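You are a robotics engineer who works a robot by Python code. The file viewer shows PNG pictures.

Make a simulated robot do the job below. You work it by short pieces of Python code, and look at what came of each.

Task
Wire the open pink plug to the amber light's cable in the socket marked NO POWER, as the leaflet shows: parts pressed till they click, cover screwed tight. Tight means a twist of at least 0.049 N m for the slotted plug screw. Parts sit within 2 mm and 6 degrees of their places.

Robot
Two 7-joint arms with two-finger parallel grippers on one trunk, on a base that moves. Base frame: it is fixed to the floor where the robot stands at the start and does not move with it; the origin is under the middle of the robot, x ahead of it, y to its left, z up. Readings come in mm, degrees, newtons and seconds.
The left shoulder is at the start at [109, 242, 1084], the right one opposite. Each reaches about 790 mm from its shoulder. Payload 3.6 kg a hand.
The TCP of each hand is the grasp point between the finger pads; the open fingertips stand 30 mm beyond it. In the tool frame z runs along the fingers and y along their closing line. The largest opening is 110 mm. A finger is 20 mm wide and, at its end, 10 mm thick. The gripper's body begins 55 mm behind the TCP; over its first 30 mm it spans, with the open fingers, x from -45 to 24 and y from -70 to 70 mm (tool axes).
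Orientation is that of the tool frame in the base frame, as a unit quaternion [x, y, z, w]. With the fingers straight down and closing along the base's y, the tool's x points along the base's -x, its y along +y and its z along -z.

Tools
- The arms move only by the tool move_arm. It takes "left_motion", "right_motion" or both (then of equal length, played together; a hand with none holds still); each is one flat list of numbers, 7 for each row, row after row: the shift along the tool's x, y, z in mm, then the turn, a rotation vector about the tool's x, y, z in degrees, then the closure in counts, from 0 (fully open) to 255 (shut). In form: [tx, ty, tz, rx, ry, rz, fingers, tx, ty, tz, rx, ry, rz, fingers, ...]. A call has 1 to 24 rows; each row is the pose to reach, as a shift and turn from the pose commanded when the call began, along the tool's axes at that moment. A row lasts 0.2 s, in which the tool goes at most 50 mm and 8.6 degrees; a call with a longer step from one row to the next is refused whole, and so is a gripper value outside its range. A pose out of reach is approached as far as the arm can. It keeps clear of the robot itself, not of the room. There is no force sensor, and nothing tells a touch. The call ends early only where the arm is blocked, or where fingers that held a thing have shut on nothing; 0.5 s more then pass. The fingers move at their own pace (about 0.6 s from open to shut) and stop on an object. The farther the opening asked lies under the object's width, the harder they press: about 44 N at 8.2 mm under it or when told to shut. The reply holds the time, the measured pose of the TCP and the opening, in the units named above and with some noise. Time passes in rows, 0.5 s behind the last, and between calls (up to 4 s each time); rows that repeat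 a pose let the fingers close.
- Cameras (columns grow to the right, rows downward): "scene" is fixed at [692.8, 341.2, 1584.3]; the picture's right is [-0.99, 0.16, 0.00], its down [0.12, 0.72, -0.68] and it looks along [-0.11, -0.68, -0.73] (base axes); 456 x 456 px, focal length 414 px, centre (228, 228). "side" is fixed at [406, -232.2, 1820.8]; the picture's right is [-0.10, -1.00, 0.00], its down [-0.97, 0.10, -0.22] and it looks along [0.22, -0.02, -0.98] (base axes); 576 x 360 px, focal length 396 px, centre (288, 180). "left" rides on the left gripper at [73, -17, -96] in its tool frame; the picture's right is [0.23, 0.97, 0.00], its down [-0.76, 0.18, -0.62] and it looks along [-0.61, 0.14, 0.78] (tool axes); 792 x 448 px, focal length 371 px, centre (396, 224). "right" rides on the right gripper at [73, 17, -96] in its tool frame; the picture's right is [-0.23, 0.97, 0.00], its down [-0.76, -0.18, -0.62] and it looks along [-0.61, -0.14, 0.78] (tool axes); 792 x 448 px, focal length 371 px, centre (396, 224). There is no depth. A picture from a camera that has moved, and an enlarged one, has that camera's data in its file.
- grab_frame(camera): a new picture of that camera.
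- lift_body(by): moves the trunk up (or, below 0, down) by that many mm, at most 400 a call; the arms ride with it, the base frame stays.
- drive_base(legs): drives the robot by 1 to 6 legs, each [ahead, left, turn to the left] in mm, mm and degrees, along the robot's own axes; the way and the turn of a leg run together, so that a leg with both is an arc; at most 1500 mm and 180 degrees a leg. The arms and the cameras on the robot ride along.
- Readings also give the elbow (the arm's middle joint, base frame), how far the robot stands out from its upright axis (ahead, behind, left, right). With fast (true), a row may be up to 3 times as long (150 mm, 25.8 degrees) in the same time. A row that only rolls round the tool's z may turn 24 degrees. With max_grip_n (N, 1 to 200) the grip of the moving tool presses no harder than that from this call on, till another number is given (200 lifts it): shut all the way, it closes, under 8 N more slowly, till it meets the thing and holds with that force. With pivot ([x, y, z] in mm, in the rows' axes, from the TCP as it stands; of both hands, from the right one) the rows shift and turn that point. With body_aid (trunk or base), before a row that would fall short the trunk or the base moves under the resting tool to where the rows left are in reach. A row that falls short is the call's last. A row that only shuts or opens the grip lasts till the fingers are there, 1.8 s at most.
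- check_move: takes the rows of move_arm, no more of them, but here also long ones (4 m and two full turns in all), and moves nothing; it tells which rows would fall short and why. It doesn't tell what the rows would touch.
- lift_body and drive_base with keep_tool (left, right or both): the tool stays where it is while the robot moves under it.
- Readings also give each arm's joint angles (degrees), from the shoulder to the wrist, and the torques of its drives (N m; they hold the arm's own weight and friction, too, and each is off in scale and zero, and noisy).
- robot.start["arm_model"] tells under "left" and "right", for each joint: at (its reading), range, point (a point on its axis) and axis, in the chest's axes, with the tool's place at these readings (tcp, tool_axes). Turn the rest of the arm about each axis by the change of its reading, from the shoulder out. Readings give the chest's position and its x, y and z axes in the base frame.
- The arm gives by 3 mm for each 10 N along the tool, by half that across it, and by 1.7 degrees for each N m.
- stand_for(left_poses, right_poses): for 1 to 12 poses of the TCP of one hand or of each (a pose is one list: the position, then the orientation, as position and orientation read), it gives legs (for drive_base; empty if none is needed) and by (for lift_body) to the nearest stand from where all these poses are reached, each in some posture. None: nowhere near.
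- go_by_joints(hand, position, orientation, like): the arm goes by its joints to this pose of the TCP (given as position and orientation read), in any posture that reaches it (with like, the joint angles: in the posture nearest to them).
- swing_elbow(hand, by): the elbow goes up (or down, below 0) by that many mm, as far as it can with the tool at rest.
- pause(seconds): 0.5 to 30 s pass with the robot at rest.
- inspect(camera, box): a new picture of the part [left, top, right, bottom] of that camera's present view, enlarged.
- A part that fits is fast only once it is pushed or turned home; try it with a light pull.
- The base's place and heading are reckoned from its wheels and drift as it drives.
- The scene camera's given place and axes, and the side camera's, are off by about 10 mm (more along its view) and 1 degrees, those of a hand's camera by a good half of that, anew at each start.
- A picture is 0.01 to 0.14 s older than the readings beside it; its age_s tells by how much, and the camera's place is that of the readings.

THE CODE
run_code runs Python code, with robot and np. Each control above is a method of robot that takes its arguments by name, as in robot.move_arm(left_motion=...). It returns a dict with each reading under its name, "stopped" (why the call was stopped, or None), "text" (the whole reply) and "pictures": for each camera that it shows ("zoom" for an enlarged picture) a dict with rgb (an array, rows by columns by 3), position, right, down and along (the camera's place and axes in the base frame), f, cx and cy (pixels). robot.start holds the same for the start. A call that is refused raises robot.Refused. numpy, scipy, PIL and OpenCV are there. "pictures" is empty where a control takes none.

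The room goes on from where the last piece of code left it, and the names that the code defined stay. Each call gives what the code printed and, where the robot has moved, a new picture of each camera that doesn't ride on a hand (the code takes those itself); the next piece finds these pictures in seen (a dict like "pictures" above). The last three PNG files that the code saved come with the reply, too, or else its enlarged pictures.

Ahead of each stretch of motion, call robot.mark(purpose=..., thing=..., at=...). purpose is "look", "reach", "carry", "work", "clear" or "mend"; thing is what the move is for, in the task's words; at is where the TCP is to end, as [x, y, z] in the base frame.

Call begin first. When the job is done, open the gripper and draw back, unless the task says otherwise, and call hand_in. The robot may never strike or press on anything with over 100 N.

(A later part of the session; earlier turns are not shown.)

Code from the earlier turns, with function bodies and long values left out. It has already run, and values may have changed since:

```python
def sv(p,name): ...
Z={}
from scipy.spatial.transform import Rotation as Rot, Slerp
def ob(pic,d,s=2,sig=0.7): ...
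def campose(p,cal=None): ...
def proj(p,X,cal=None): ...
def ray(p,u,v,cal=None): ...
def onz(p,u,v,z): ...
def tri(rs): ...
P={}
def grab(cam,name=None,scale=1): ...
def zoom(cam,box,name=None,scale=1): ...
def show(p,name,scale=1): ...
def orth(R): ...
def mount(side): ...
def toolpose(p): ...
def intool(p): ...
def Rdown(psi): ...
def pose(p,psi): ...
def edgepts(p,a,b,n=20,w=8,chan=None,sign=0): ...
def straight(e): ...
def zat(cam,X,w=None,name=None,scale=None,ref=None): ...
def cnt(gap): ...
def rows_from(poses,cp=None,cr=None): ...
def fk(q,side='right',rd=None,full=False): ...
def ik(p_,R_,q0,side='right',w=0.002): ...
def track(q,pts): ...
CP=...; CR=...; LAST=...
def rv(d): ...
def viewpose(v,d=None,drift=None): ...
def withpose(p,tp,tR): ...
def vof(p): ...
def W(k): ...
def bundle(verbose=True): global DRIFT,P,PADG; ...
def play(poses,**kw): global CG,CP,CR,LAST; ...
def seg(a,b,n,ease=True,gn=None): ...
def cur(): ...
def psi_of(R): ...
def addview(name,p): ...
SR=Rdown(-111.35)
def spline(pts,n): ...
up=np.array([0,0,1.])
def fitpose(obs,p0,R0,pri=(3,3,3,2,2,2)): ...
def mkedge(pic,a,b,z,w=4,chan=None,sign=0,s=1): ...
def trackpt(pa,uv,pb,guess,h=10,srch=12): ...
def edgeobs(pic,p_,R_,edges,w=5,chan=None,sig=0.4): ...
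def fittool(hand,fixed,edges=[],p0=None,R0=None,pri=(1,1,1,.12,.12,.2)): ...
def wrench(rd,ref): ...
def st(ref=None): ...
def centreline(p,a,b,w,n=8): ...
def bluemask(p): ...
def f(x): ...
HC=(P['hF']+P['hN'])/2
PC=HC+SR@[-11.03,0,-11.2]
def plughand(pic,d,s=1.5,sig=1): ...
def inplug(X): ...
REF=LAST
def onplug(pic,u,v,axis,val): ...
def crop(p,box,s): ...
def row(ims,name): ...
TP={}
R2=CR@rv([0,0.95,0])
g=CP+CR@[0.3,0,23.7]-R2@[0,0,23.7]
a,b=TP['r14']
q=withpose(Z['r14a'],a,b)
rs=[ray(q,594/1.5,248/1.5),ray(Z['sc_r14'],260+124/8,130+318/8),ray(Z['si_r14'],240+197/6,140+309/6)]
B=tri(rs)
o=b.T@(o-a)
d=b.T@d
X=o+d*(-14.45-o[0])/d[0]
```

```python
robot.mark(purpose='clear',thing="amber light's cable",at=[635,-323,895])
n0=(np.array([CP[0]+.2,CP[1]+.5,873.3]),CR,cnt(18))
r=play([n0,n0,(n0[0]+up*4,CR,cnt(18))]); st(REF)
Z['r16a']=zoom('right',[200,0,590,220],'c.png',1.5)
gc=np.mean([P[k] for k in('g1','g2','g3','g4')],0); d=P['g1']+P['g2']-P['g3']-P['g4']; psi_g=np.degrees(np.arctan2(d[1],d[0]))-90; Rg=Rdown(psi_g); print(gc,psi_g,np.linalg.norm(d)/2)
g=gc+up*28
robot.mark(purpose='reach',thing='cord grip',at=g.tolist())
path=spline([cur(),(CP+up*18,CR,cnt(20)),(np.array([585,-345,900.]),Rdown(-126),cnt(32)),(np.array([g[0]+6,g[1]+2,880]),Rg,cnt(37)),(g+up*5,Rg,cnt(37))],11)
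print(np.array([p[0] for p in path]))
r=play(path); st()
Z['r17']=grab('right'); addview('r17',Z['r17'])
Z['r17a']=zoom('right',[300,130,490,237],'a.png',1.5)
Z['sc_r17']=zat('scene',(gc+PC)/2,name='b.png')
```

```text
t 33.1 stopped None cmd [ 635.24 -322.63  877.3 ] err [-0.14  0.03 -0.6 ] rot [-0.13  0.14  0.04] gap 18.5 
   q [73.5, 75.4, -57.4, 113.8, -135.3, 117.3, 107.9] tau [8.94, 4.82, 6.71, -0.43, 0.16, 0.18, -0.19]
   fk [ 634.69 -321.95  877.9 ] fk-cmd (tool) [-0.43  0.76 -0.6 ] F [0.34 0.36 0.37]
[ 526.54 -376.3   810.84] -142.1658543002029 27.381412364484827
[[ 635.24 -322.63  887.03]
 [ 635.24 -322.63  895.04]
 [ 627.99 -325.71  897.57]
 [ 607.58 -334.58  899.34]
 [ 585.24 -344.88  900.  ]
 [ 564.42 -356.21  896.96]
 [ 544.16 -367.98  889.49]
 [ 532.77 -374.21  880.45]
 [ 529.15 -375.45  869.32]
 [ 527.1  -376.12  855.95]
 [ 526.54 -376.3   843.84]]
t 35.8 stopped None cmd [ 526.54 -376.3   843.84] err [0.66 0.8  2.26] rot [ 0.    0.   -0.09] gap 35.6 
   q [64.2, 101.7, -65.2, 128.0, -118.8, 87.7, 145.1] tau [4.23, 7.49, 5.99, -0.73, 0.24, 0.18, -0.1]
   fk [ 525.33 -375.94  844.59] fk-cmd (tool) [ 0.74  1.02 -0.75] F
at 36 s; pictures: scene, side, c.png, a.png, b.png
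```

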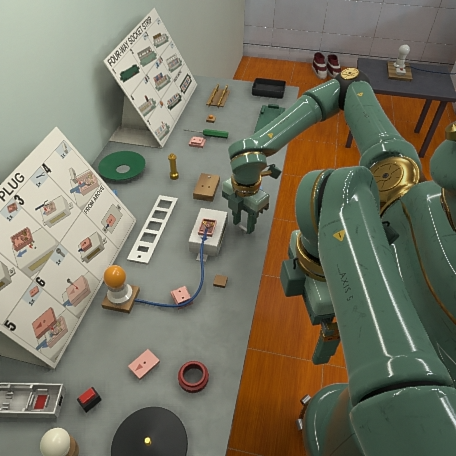

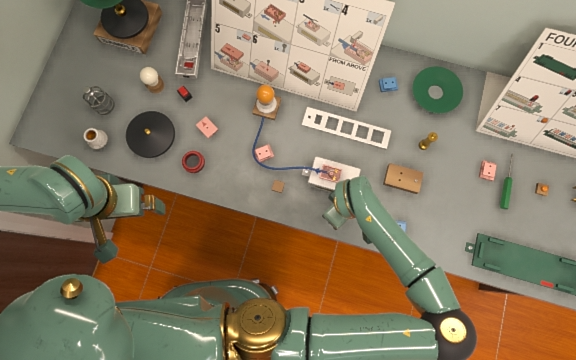

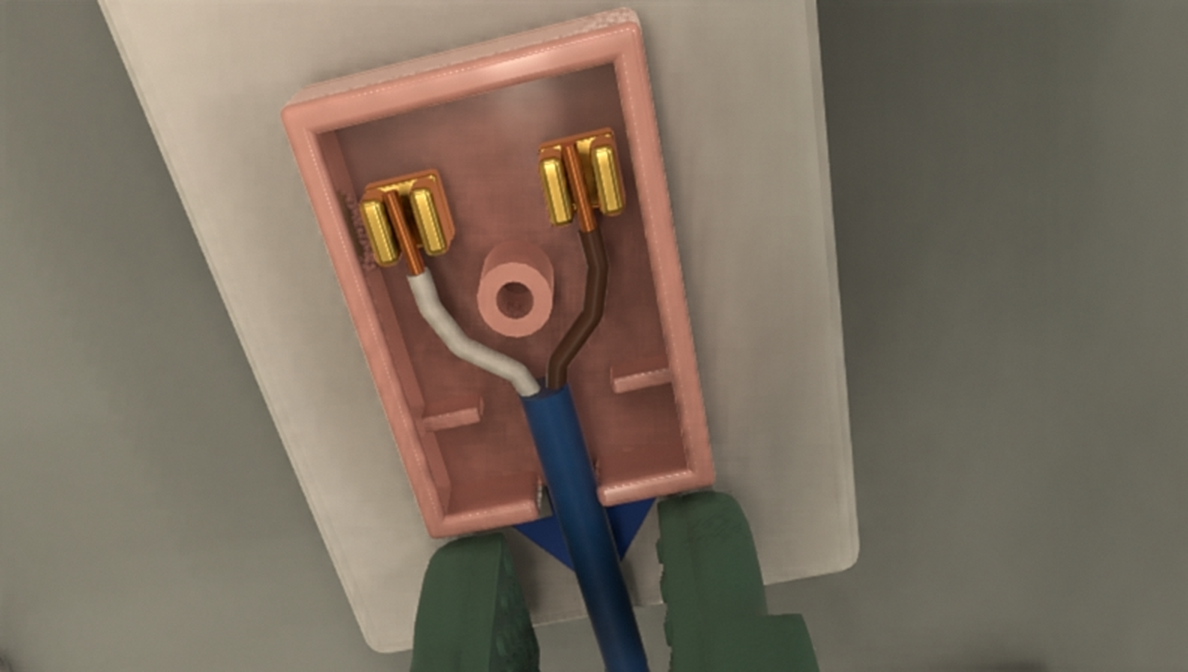

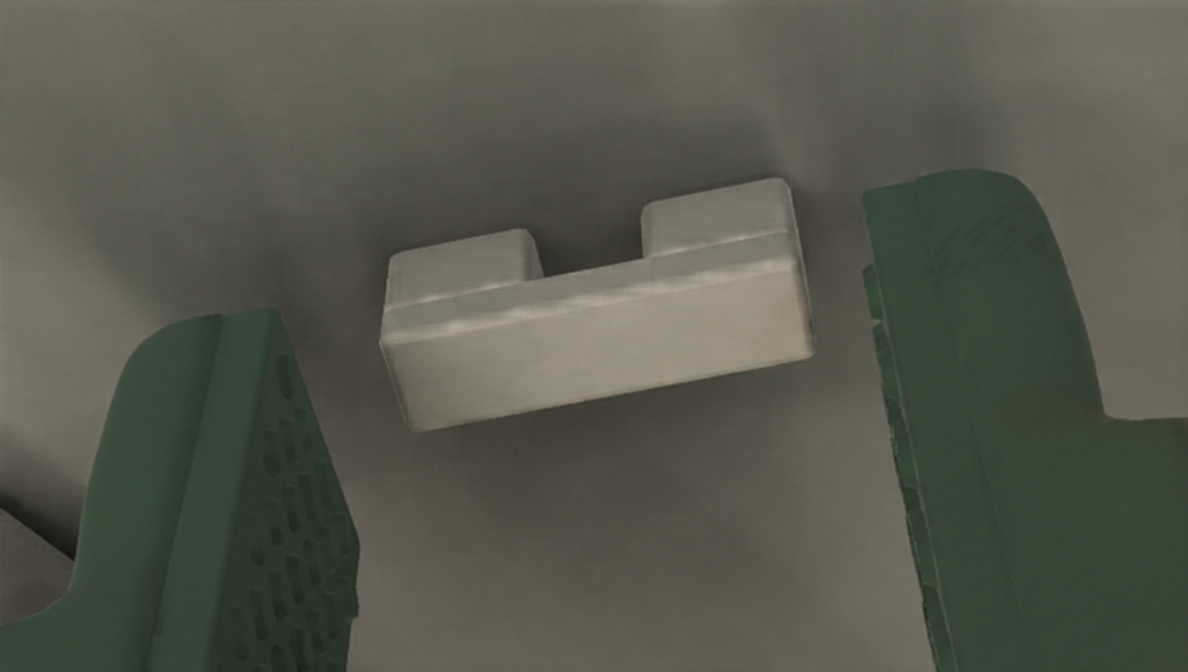

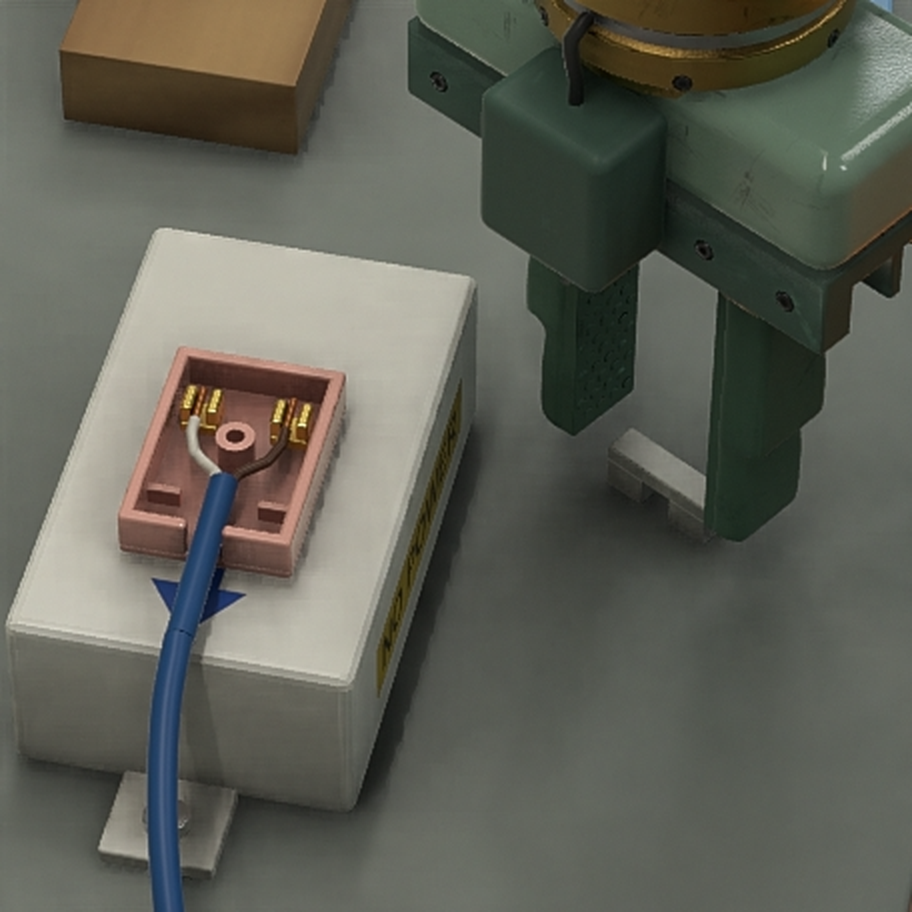

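```python
hand=[(Z['r17a'],P[k],u/1.5,v/1.5,1.5) for k,(u,v) in dict(g1=(377,341),g2=(415,434),g3=(817,355),g4=(800,252)).items()]
fx=[(Z['sc_r17'],[-9.7,-18.5,29.93],573/2,436/2,1),(Z['sc_r17'],[9.7,-18.5,29.93],634/2,391/2,1)]
tp,tR=fittool(hand,fx); TP['r17']=(tp,tR)
print(tp,'grip in tool',tR.T@(gc-tp),np.degrees(Rot.from_matrix(tR.T@Rg).as_rotvec()))
it=intool(Z['r17a']); zt=(tR.T@(gc-tp))[2]
def onax(p,u,v,ax,val,s=1.5):
    o,d=ray(p,u/s,v/s); return o+d*(val-o[ax])/d[ax]
c=[onax(it,*uv,2,zt) for uv in [(377,341),(415,434),(817,355),(800,252)]]; print(np.array(c))
for uv in [(392,253),(787,175),(528,227),(641,205),(524,282)]: print(onax(it,*uv,0,(c[0][0]+c[3][0])/2))
print(onax(it,275,307,2,29.93),onax(it,862,191,2,29.93))
# pocket
q=withpose(Z['r14a'],*TP['r14'])
for uv in [(446,541),(698,497),(621,80),(311,154)]: print('inner',inplug(onz(q,uv[0]/1.5,uv[1]/1.5,PC[2])))
o,d=ray(q,620/1.5,412/1.5); print('rib',inplug(tri([(o,d),ray(Z['sc_r17'],261/2,504/2)])))
Z['si_r17']=zat('side',HC,name='a.png')
crop(Z['sc_r17'],(50,165,185,330),6).save('b.png')
```

```text
tool d (vs fk) [-0.69 -1.3   0.2  -0.02 -0.01  0.16] res [ 3.1 -1.2 -0.4 -0.2 -0.1  0.2 -0.9  2.6 -0.1  0.4 -0.4 -0.4]
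[ 526.67 -376.54  844.39] grip in tool [-0.04  0.26 33.55] [ 0.03  0.01 -0.14]
[[  3.62 -13.94  33.55]
 [ -4.03 -13.42  33.55]
 [ -3.69  14.    33.55]
 [  4.21  14.13  33.55]]
[  3.91 -13.51  44.26]
[ 3.91 14.04 44.36]
[ 3.91 -3.89 44.18]
[ 3.91  3.99 44.16]
[ 3.91 -4.06 36.95]
[  9.57 -18.67  29.93] [ 9.72 18.54 29.93]
inner [-21.56 -14.96   0.  ]
inner [-22.09  15.06   0.  ]
inner [22.01 14.81  0.  ]
inner [ 22.   -15.15   0.  ]
rib [-11.81   8.28   4.25]
at 36 s; pictures: a.png, b.png
```

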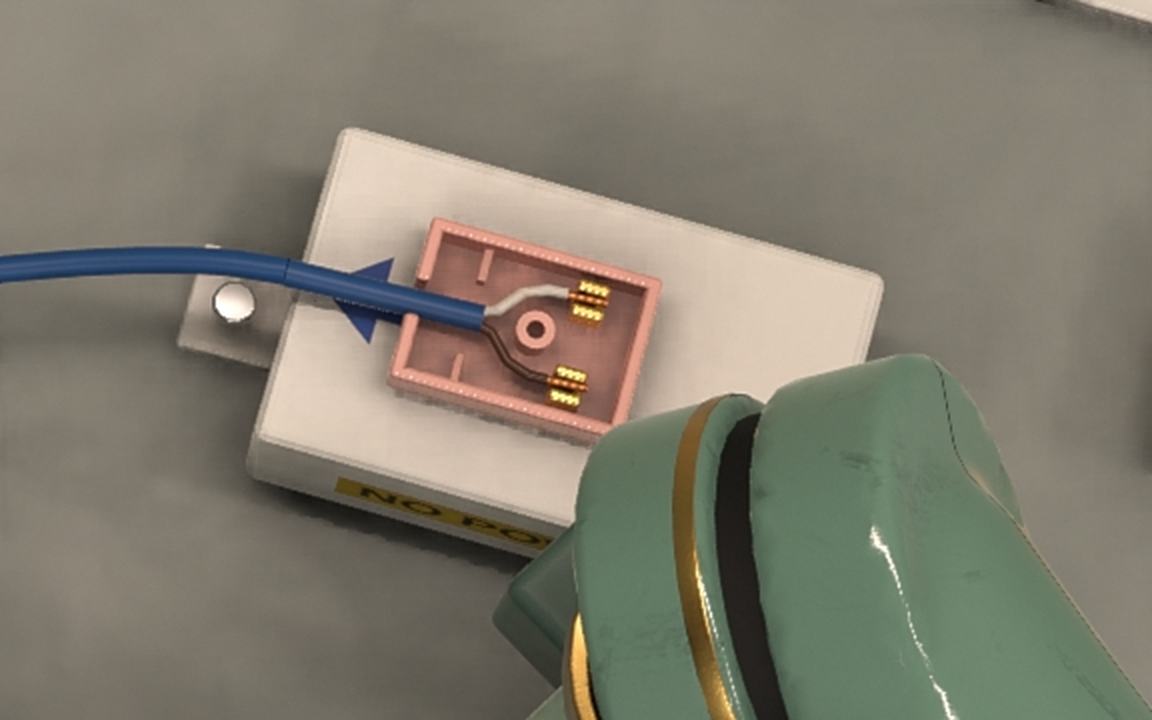

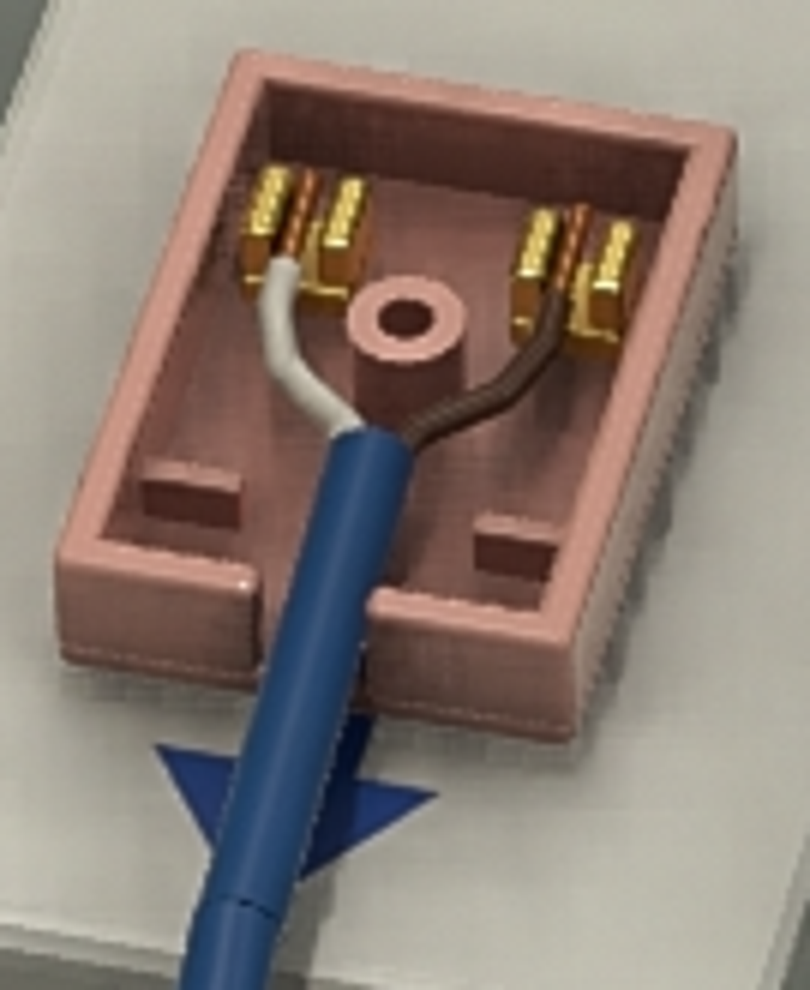

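```python
for n,a,b in [('wt',(312,172),(607,302)),('bt',(581,206),(587,387)),('wb',(285,260),(569,293)),('bb',(561,292),(548,379)),('sh',(372,430),(485,314)),('jt',(237,902),(288,270)),('boss',(407,318),(535.5,329.5)),('p1',(238,48),(663,281)),('p4',(55,557),(434,217)),('p3',(573,645),(391,376)),('rib',(478,523),(459,354))]:
    rs=[ray(Z['sc_r17'],50+a[0]/6,165+a[1]/6),ray(Z['si_r17'],b[0]/2,b[1]/2)]
    print(n,inplug(tri(rs)))
```

```text
wt [ 14.66 -10.2    1.02]
bt [15.29  8.65  0.72]
wb [  6.57 -10.01   1.52]
bb [7.06 9.27 0.75]
sh [-9.18 -0.04 -0.23]
jt [-51.19   1.73   1.24]
boss [ 1.8  -0.15  0.16]
p1 [ 24.73 -17.91   0.59]
p4 [-24.87 -17.64   0.2 ]
p3 [-24.49  17.82   0.78]
rib [-12.03   8.27   4.2 ]
at 36 s; pictures: none, as the robot has not moved
```

```python
Rp=SR@rv([0,-22,0]); E=np.array([10,0,30.])
hov=PC+SR@[-12.6,0,-5]-Rp@E
robot.mark(purpose='mend',thing="amber light's cable",at=(hov-up*7.5).tolist())
sl=Slerp([0,1],Rot.from_matrix([CR,Rp]))
path=spline([cur(),(CP+[4,2,36],sl(.12).as_matrix(),cnt(25)),(np.array([580,-367,902.]),sl(.65).as_matrix(),255),(hov+[-3,-1,10],Rp,255),(hov,Rp,255)],12)
print(np.array([p[0] for p in path]))
c=robot.check_move(right_motion=rows_from(path))['text']; print(c)
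assert 'short' not in c
r=play(path); st()
Z['r18']=grab('right')
Z['r18a']=zoom('right',[200,40,590,260],'a.png',1.5)
Z['sc_r18']=zat('scene',PC+SR@[-30,0,0],name='b.png')
```

```text
[[ 526.78 -376.1   853.57]
 [ 527.69 -375.6   864.63]
 [ 529.41 -374.78  875.36]
 [ 533.47 -373.68  884.34]
 [ 546.94 -371.95  893.16]
 [ 565.65 -369.53  899.89]
 [ 582.45 -366.38  901.99]
 [ 599.1  -359.99  901.66]
 [ 613.8  -352.88  900.88]
 [ 621.82 -348.97  899.74]
 [ 624.34 -348.11  895.66]
 [ 625.17 -347.84  889.61]]
every row is in reach
t 38.6 stopped None cmd [ 625.17 -347.84  889.61] err [0.03 0.34 0.79] rot [ 0.08  0.16 -0.2 ] gap 0.0 
   q [70.8, 90.4, -59.4, 110.1, -99.1, 86.6, 102.9] tau [6.23, 6.32, 6.89, -0.77, 0.44, 0.0, -0.1]
   fk [ 625.   -346.84  891.66] fk-cmd (tool) [-1.57  0.52 -1.57] F
at 39 s; pictures: scene, side, a.png, b.png
```

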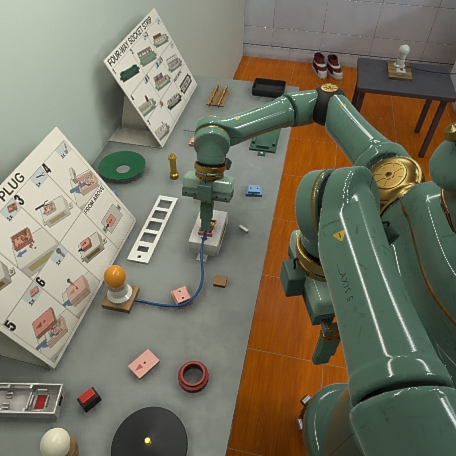

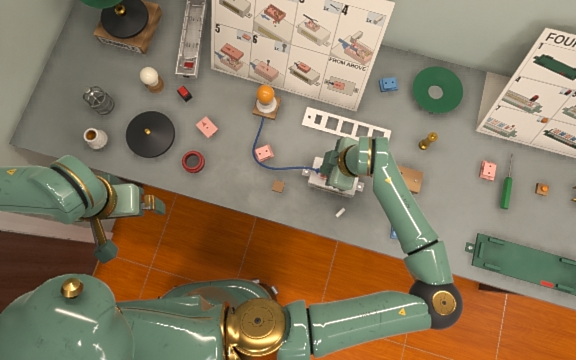

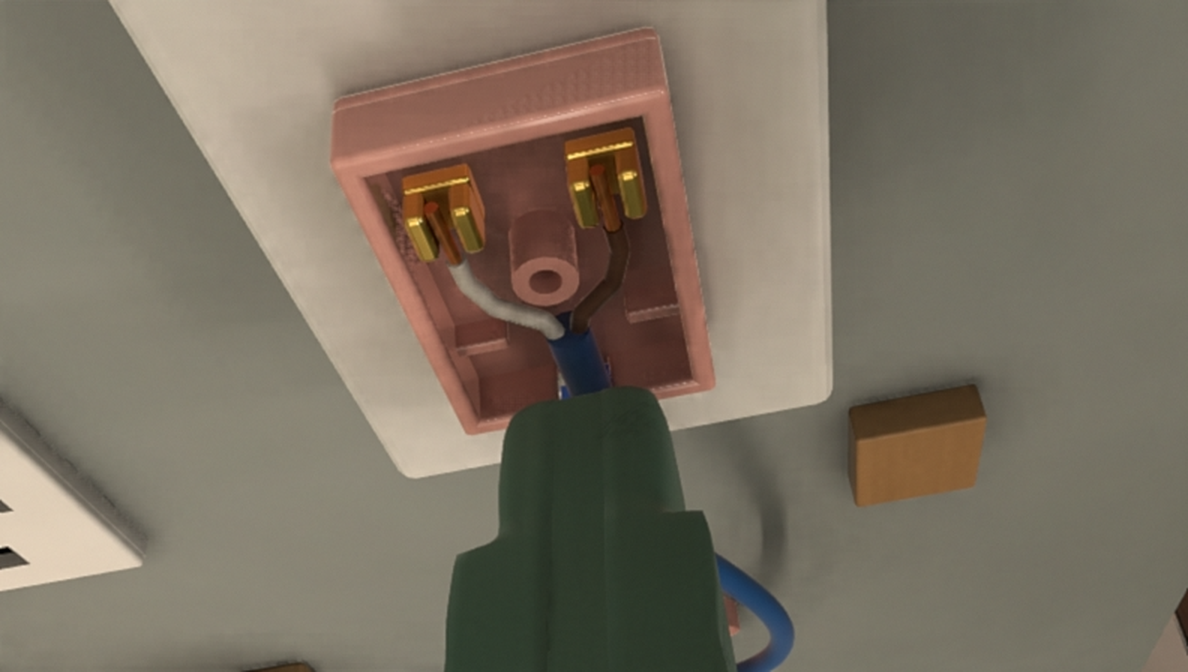

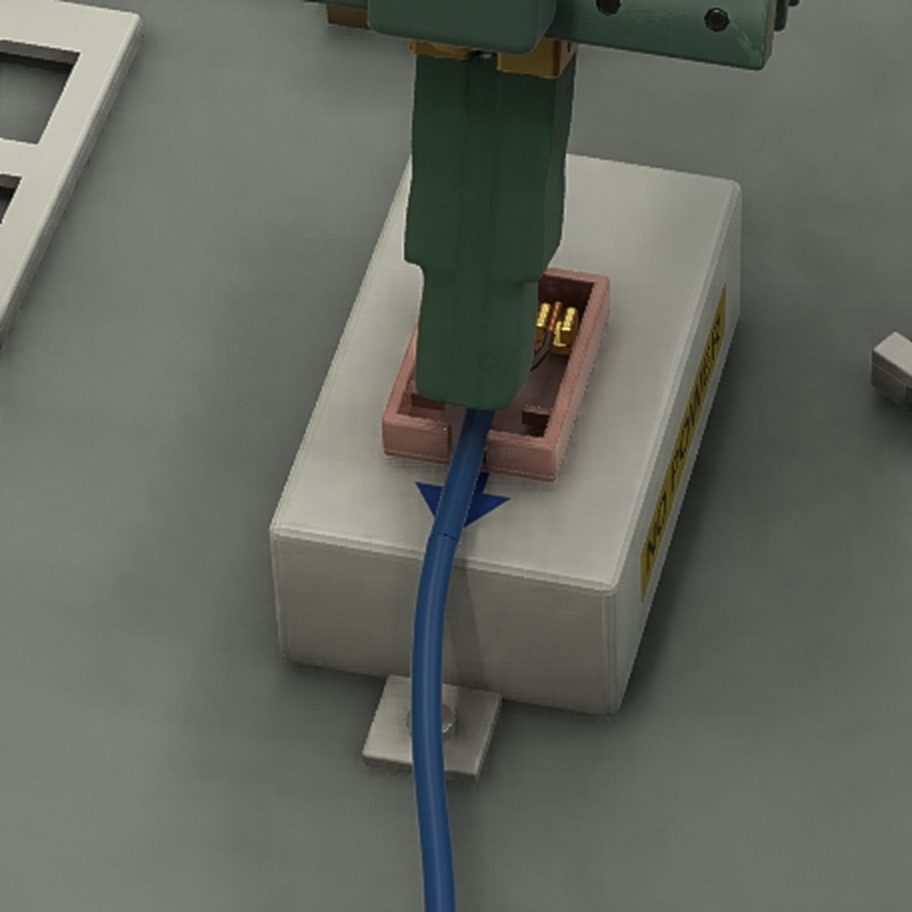

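```python
TP['r18']=fittool(plughand(Z['r18a'],dict(p1=(330,166),p2=(669,89),p3=(716,389),p4=(468,436),boss=(545,281))),[])
a,b=TP['r18']; e=inplug(a+b@E); print('edge',e,np.degrees(Rot.from_matrix(SR.T@b).as_rotvec()))
q=withpose(Z['r18a'],a,b); print('bt',inplug(tri([ray(q,598/1.5,174/1.5),ray(Z['sc_r18'],559/2,303/2)])))
REF=LAST
dx=np.clip(-12.0-e[0],-2,2); dy=np.clip(-e[1],-2,2)
w1=(CP+SR@[dx,dy,-0.5-e[2]],CR,255); w2=(w1[0]+SR@[-0.6,0,3+5.5],CR,255)
robot.mark(purpose='work',thing="amber light's cable into the plug",at=(w1[0]-up*3).tolist())
r=play(seg(cur(),w1,2,ease=False)+seg(w1,w2,4,ease=False)); st(REF)
Z['r19a']=zoom('right',[200,40,590,260],'a.png',1.5)
Z['sc_r19']=zat('scene',PC+SR@[-30,0,0],name='b.png')
```

```text
tool d (vs fk) [ 1.82  0.07 -0.34  0.    0.01 -0.01] res [-0.3 -0.1  0.2  0.2  0.3 -0.4 -0.3  0.3  0.1 -0.1]
edge [-11.61   0.56  -6.68] [  0.05 -21.93  -0.08]
bt [15.35  8.97  0.85]
t 40.0 stopped None cmd [ 626.06 -347.12  874.93] err [ 0.34 -1.38  7.17] rot [ 0.64  0.14 -0.31] gap 0.0 
   q [69.8, 90.3, -59.9, 109.8, -98.9, 84.4, 103.2] tau [0.34, 3.9, 0.87, -0.67, 0.08, 0.37, -0.18]
   fk [ 625.26 -348.29  882.7 ] fk-cmd (tool) [-1.64  0.31 -7.73] F [ 3.61  1.29 16.63]
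at 40 s; pictures: scene, side, a.png, b.png
```

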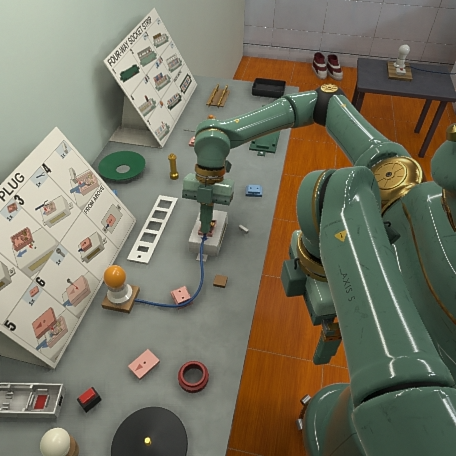

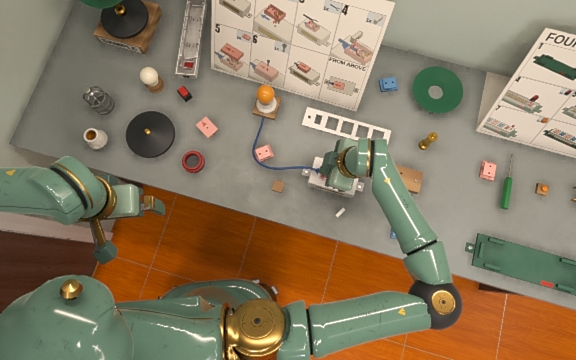

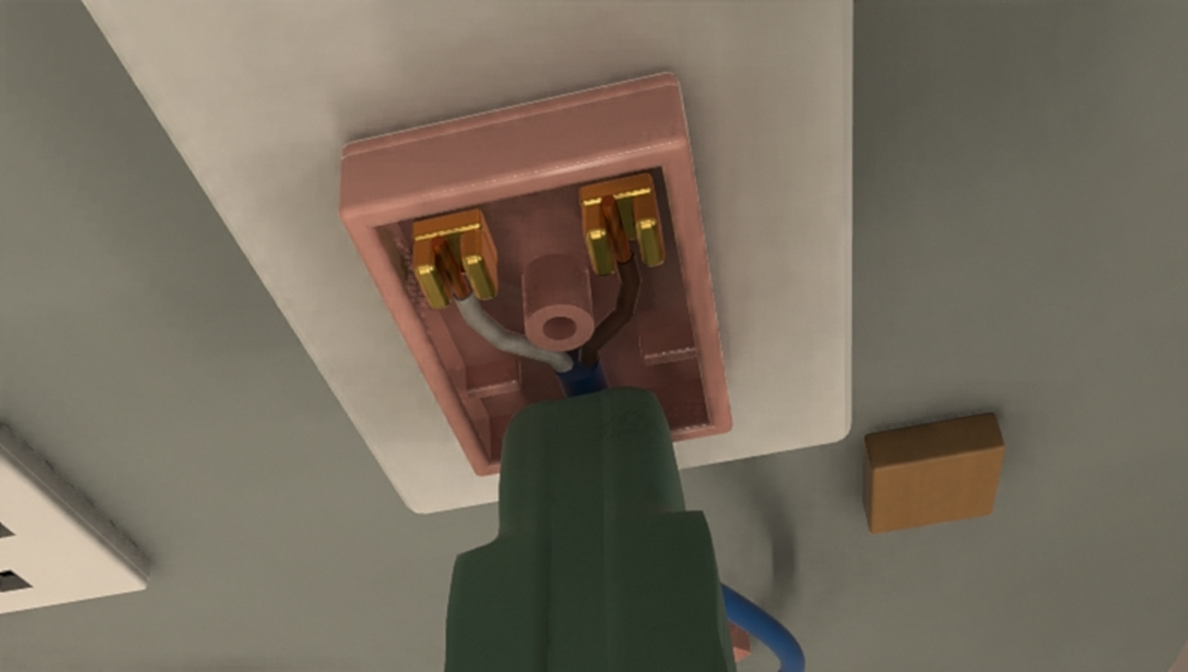

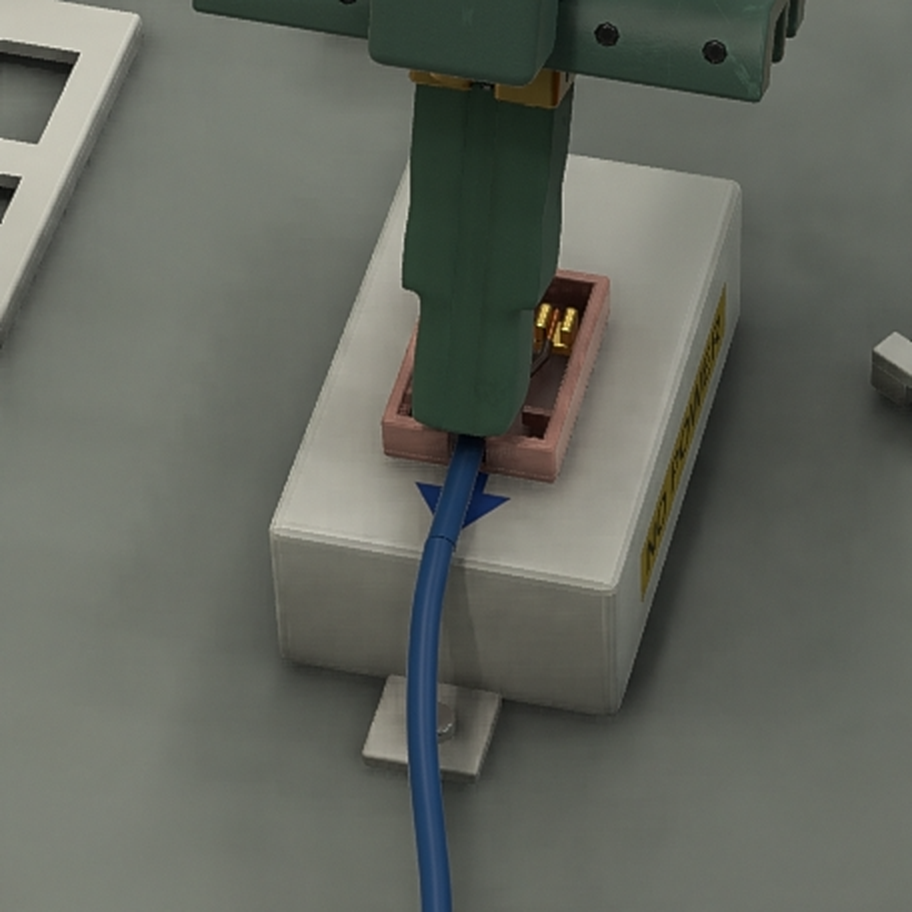

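```python
TP['r19']=fittool(plughand(Z['r19a'],dict(p1=(338,215),p2=(691,136),p3=(733,431),p4=(479,478),boss=(560,327))),[],pri=(2,2,2,.3,.3,.3))
a,b=TP['r19']; e=inplug(a+b@E); print('edge',e,np.degrees(Rot.from_matrix(SR.T@b).as_rotvec()))
q=withpose(Z['r19a'],a,b); print('bt',inplug(tri([ray(q,607/1.5,205/1.5),ray(Z['sc_r19'],558/2,310/2)])))
Z['r19b']=zoom('right',[312,88,444,163],'a.png',1.5)
row([crop(Z[k],(200,130,310,285),5) for k in('sc_r18','sc_r19')],'b.png')
Z['si_r19']=zat('side',HC,name='c.png')
for uv in [(298,140),(276,222),(224,267)]: print(trackpt(Z['sc_r18'],uv,Z['sc_r19'],uv,7)[0]-uv)
```

```text
tool d (vs fk) [ 0.05 -0.36 -1.02 -0.06 -0.    0.07] res [ 0.  -0.4 -0.1  0.7  0.9 -0.2 -0.4  0.4 -0.2 -0.3]
edge [-11.77  -0.75   0.97] [  0.27 -21.97   0.02]
bt [15.58  8.48  3.2 ]
[0.09 0.11]
[-0.    0.75]
[-1.06  1.04]
at 40 s; pictures: a.png, b.png, c.png
```

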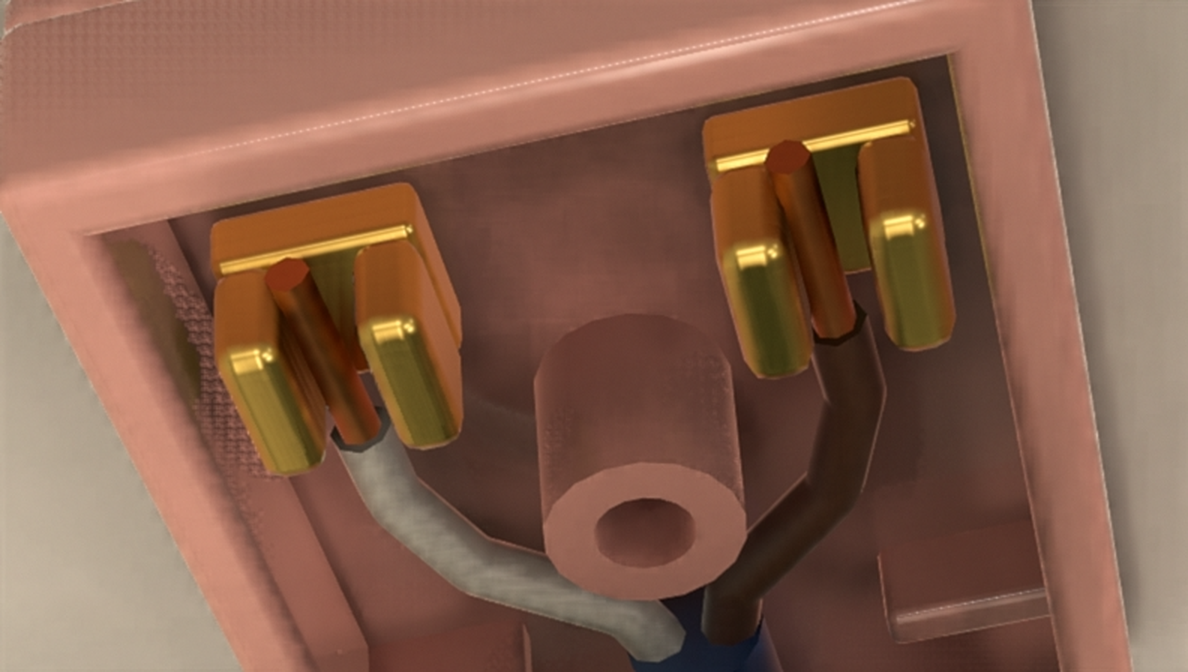

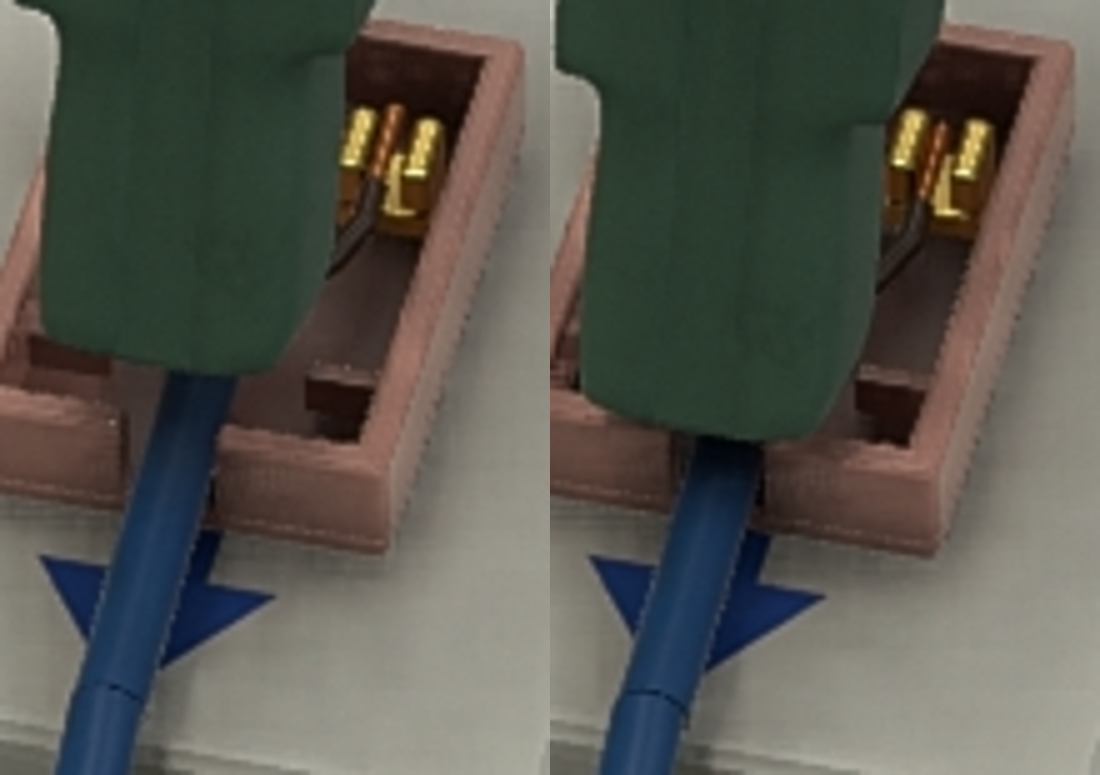

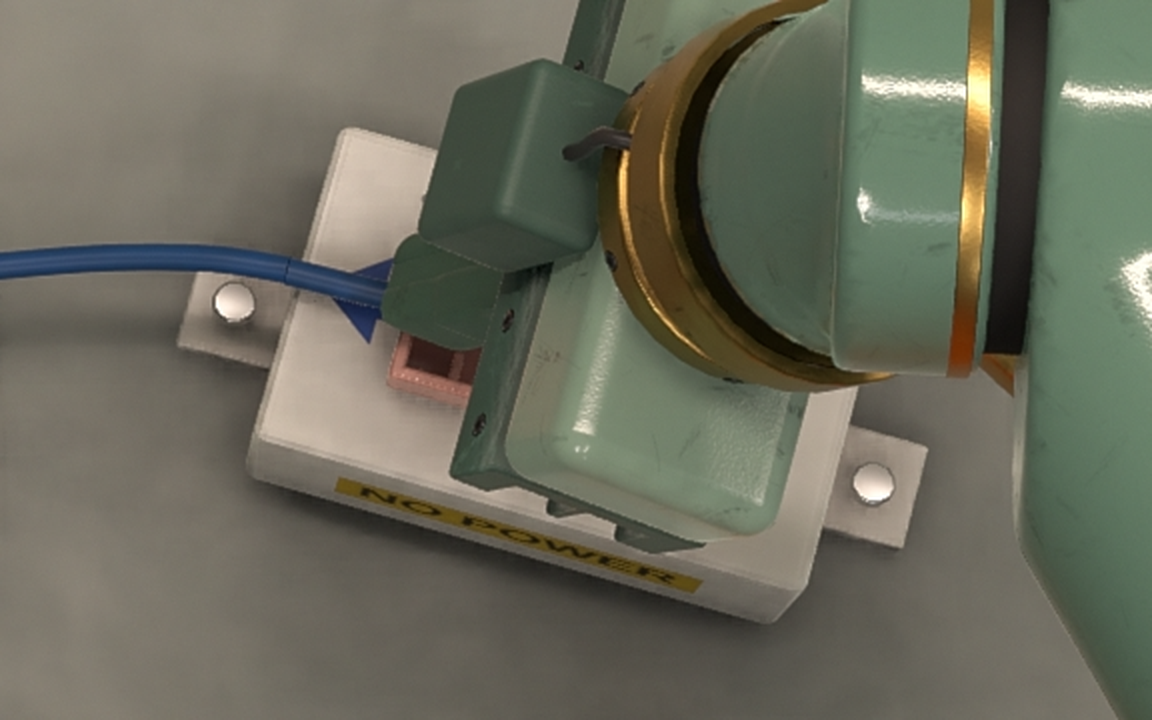

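```python
robot.mark(purpose='clear',thing="amber light's cable",at=(CP+up*16).tolist())
r=play(seg(cur(),(CP+SR@[0.6,0,-16],CR,255),4)); st(REF)
Z['r20a']=zoom('right',[200,40,590,260],'a.png',1.5)
Z['sc_r20']=zat('scene',PC+SR@[-30,0,0])
row([crop(Z[k],(200,130,310,285),4) for k in('sc_r18','sc_r19','sc_r20')],'b.png')
Z['r20b']=zoom('right',[308,72,440,147],'c.png',1.5)
for uv in [(298,140),(276,222),(223,268),(276,167)]: print(trackpt(Z['sc_r19'],uv,Z['sc_r20'],uv,7)[0]-uv)
```

```text
t 41.1 stopped None cmd [ 625.84 -347.68  890.93] err [-0.94  0.38  0.37] rot [-0.02  0.1  -0.18] gap 0.0 
   q [70.5, 90.4, -58.9, 110.2, -99.1, 86.7, 103.0] tau [6.66, 6.35, 7.13, -1.33, 0.49, 0.14, -0.15]
   fk [ 625.14 -346.36  890.91] fk-cmd (tool) [-0.9   1.13  0.38] F [ 0.26  0.6  -1.62]
[-0.04 -0.02]
[ 0.14 -0.69]
[ 0.04 -0.29]
[ 0.08 -0.07]
at 41 s; pictures: scene, side, a.png, b.png, c.png
```

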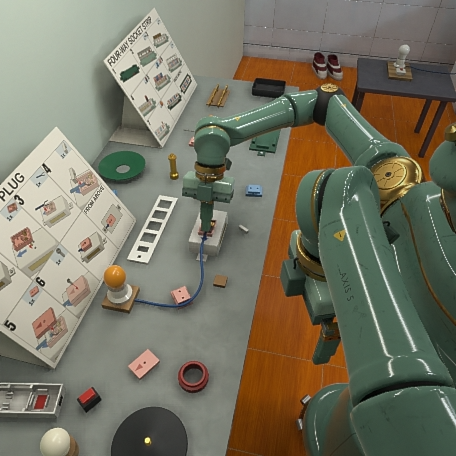

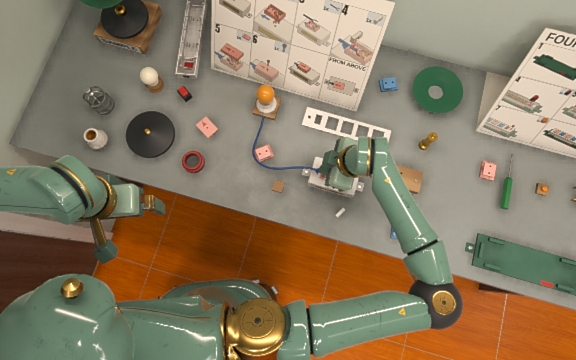

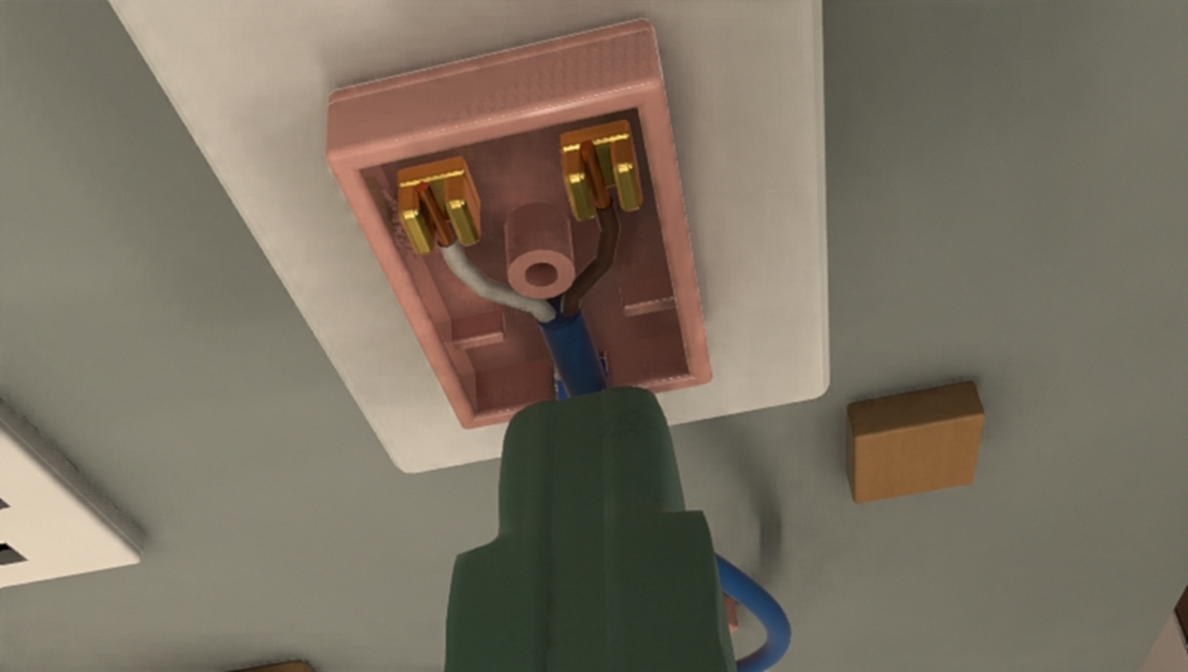

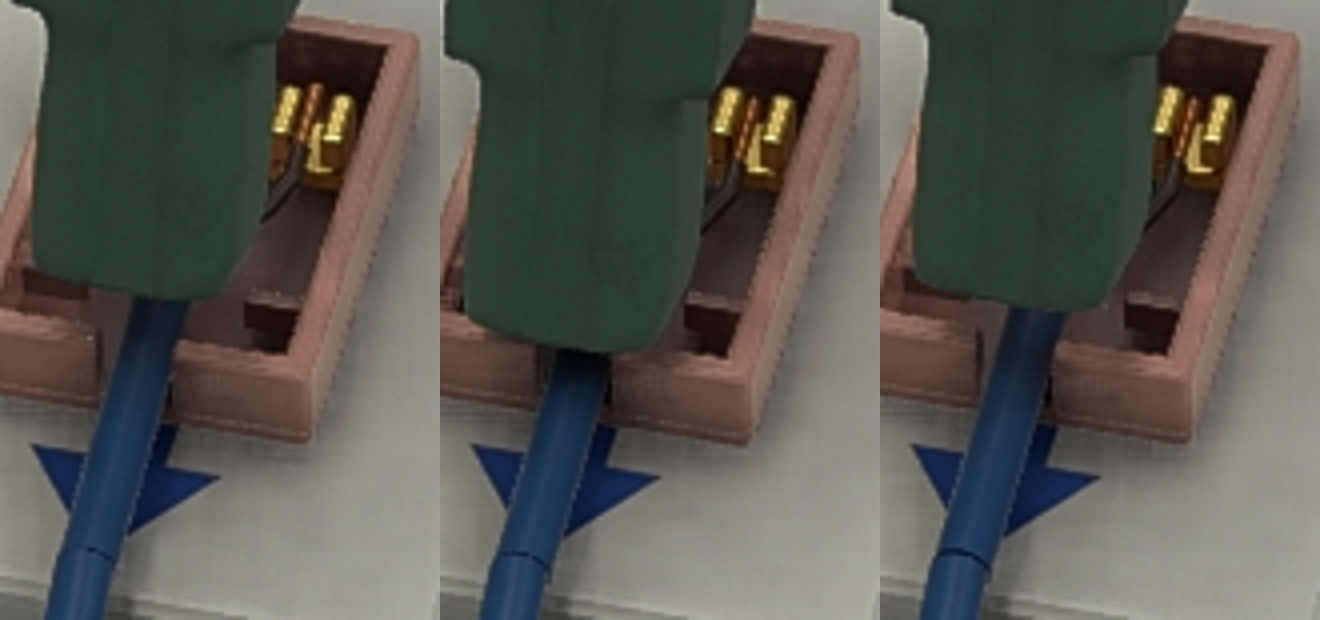

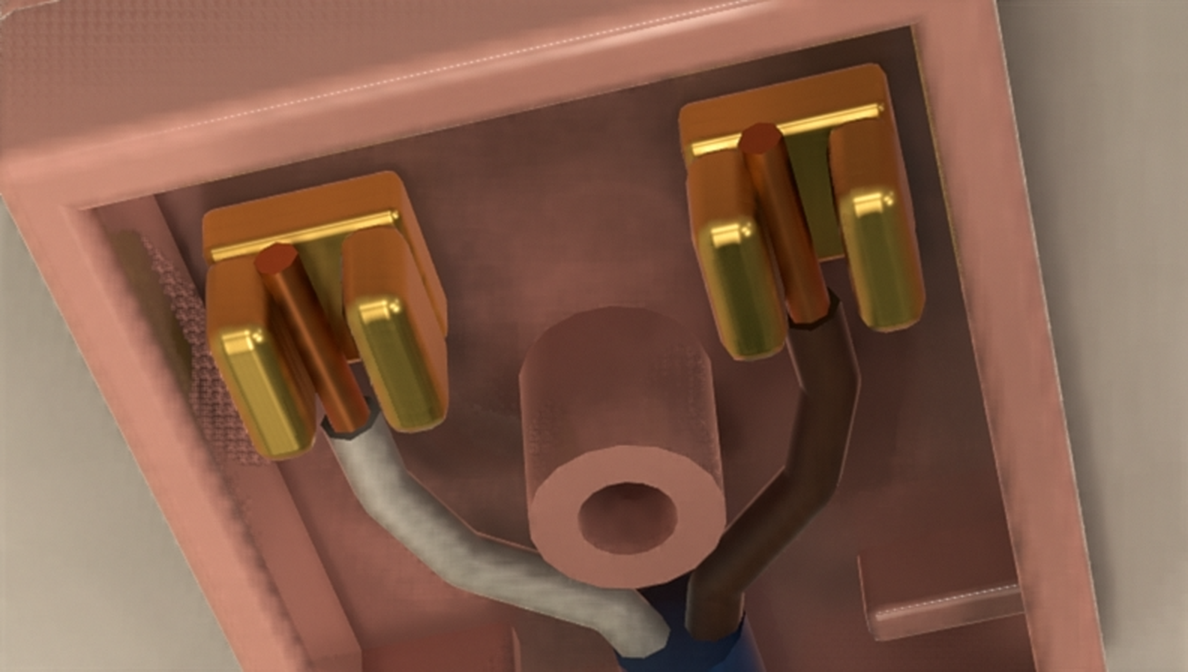

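```python
Rt=SR@rv([0,0,-1.8]); g=PC+SR@[-38.8,0.7,-22.5]
robot.mark(purpose='reach',thing="amber light's cable",at=g.tolist())
sl=Slerp([0,1],Rot.from_matrix([CR,Rt]))
path=spline([cur(),(g+up*13,Rt,cnt(14)),(g,Rt,cnt(14))],8)
for p_,R_,_ in path: print(inplug(p_+R_@E),inplug(p_+R_@[-10,0,30]))
r=play(path); st(); REF=LAST
Z['r21a']=zoom('right',[200,0,590,220],'a.png',1.5)
Z['sc_r21']=zat('scene',PC+SR@[-30,0,0],name='b.png')
```

```text
[-17.73  -0.28  -6.2 ] [-36.67  -0.19 -12.61]
[-23.12   0.02  -6.03] [-42.49   0.24 -10.99]
[-27.66   0.28  -5.84] [-47.39   0.65  -9.09]
[-29.71   0.41  -5.64] [-49.65   0.93  -7.05]
[-28.8    0.39  -5.1 ] [-48.8    1.01  -5.1 ]
[-28.8    0.39  -1.51] [-48.8    1.01  -1.51]
[-28.8    0.39   3.35] [-48.8    1.01   3.35]
[-28.8    0.39   7.5 ] [-48.8    1.01   7.5 ]
t 43.1 stopped None cmd [ 634.78 -321.35  875.55] err [-1.08  0.35 -1.45] rot [-0.25 -0.04  0.08] gap 14.3 
   q [76.8, 76.1, -61.6, 114.2, -133.3, 115.0, 108.1] tau [9.04, 4.49, 6.82, -0.3, 0.23, 0.15, -0.15]
   fk [ 634.81 -319.87  874.61] fk-cmd (tool) [-1.4   0.46  0.94] F
at 43 s; pictures: scene, side, a.png, b.png
```

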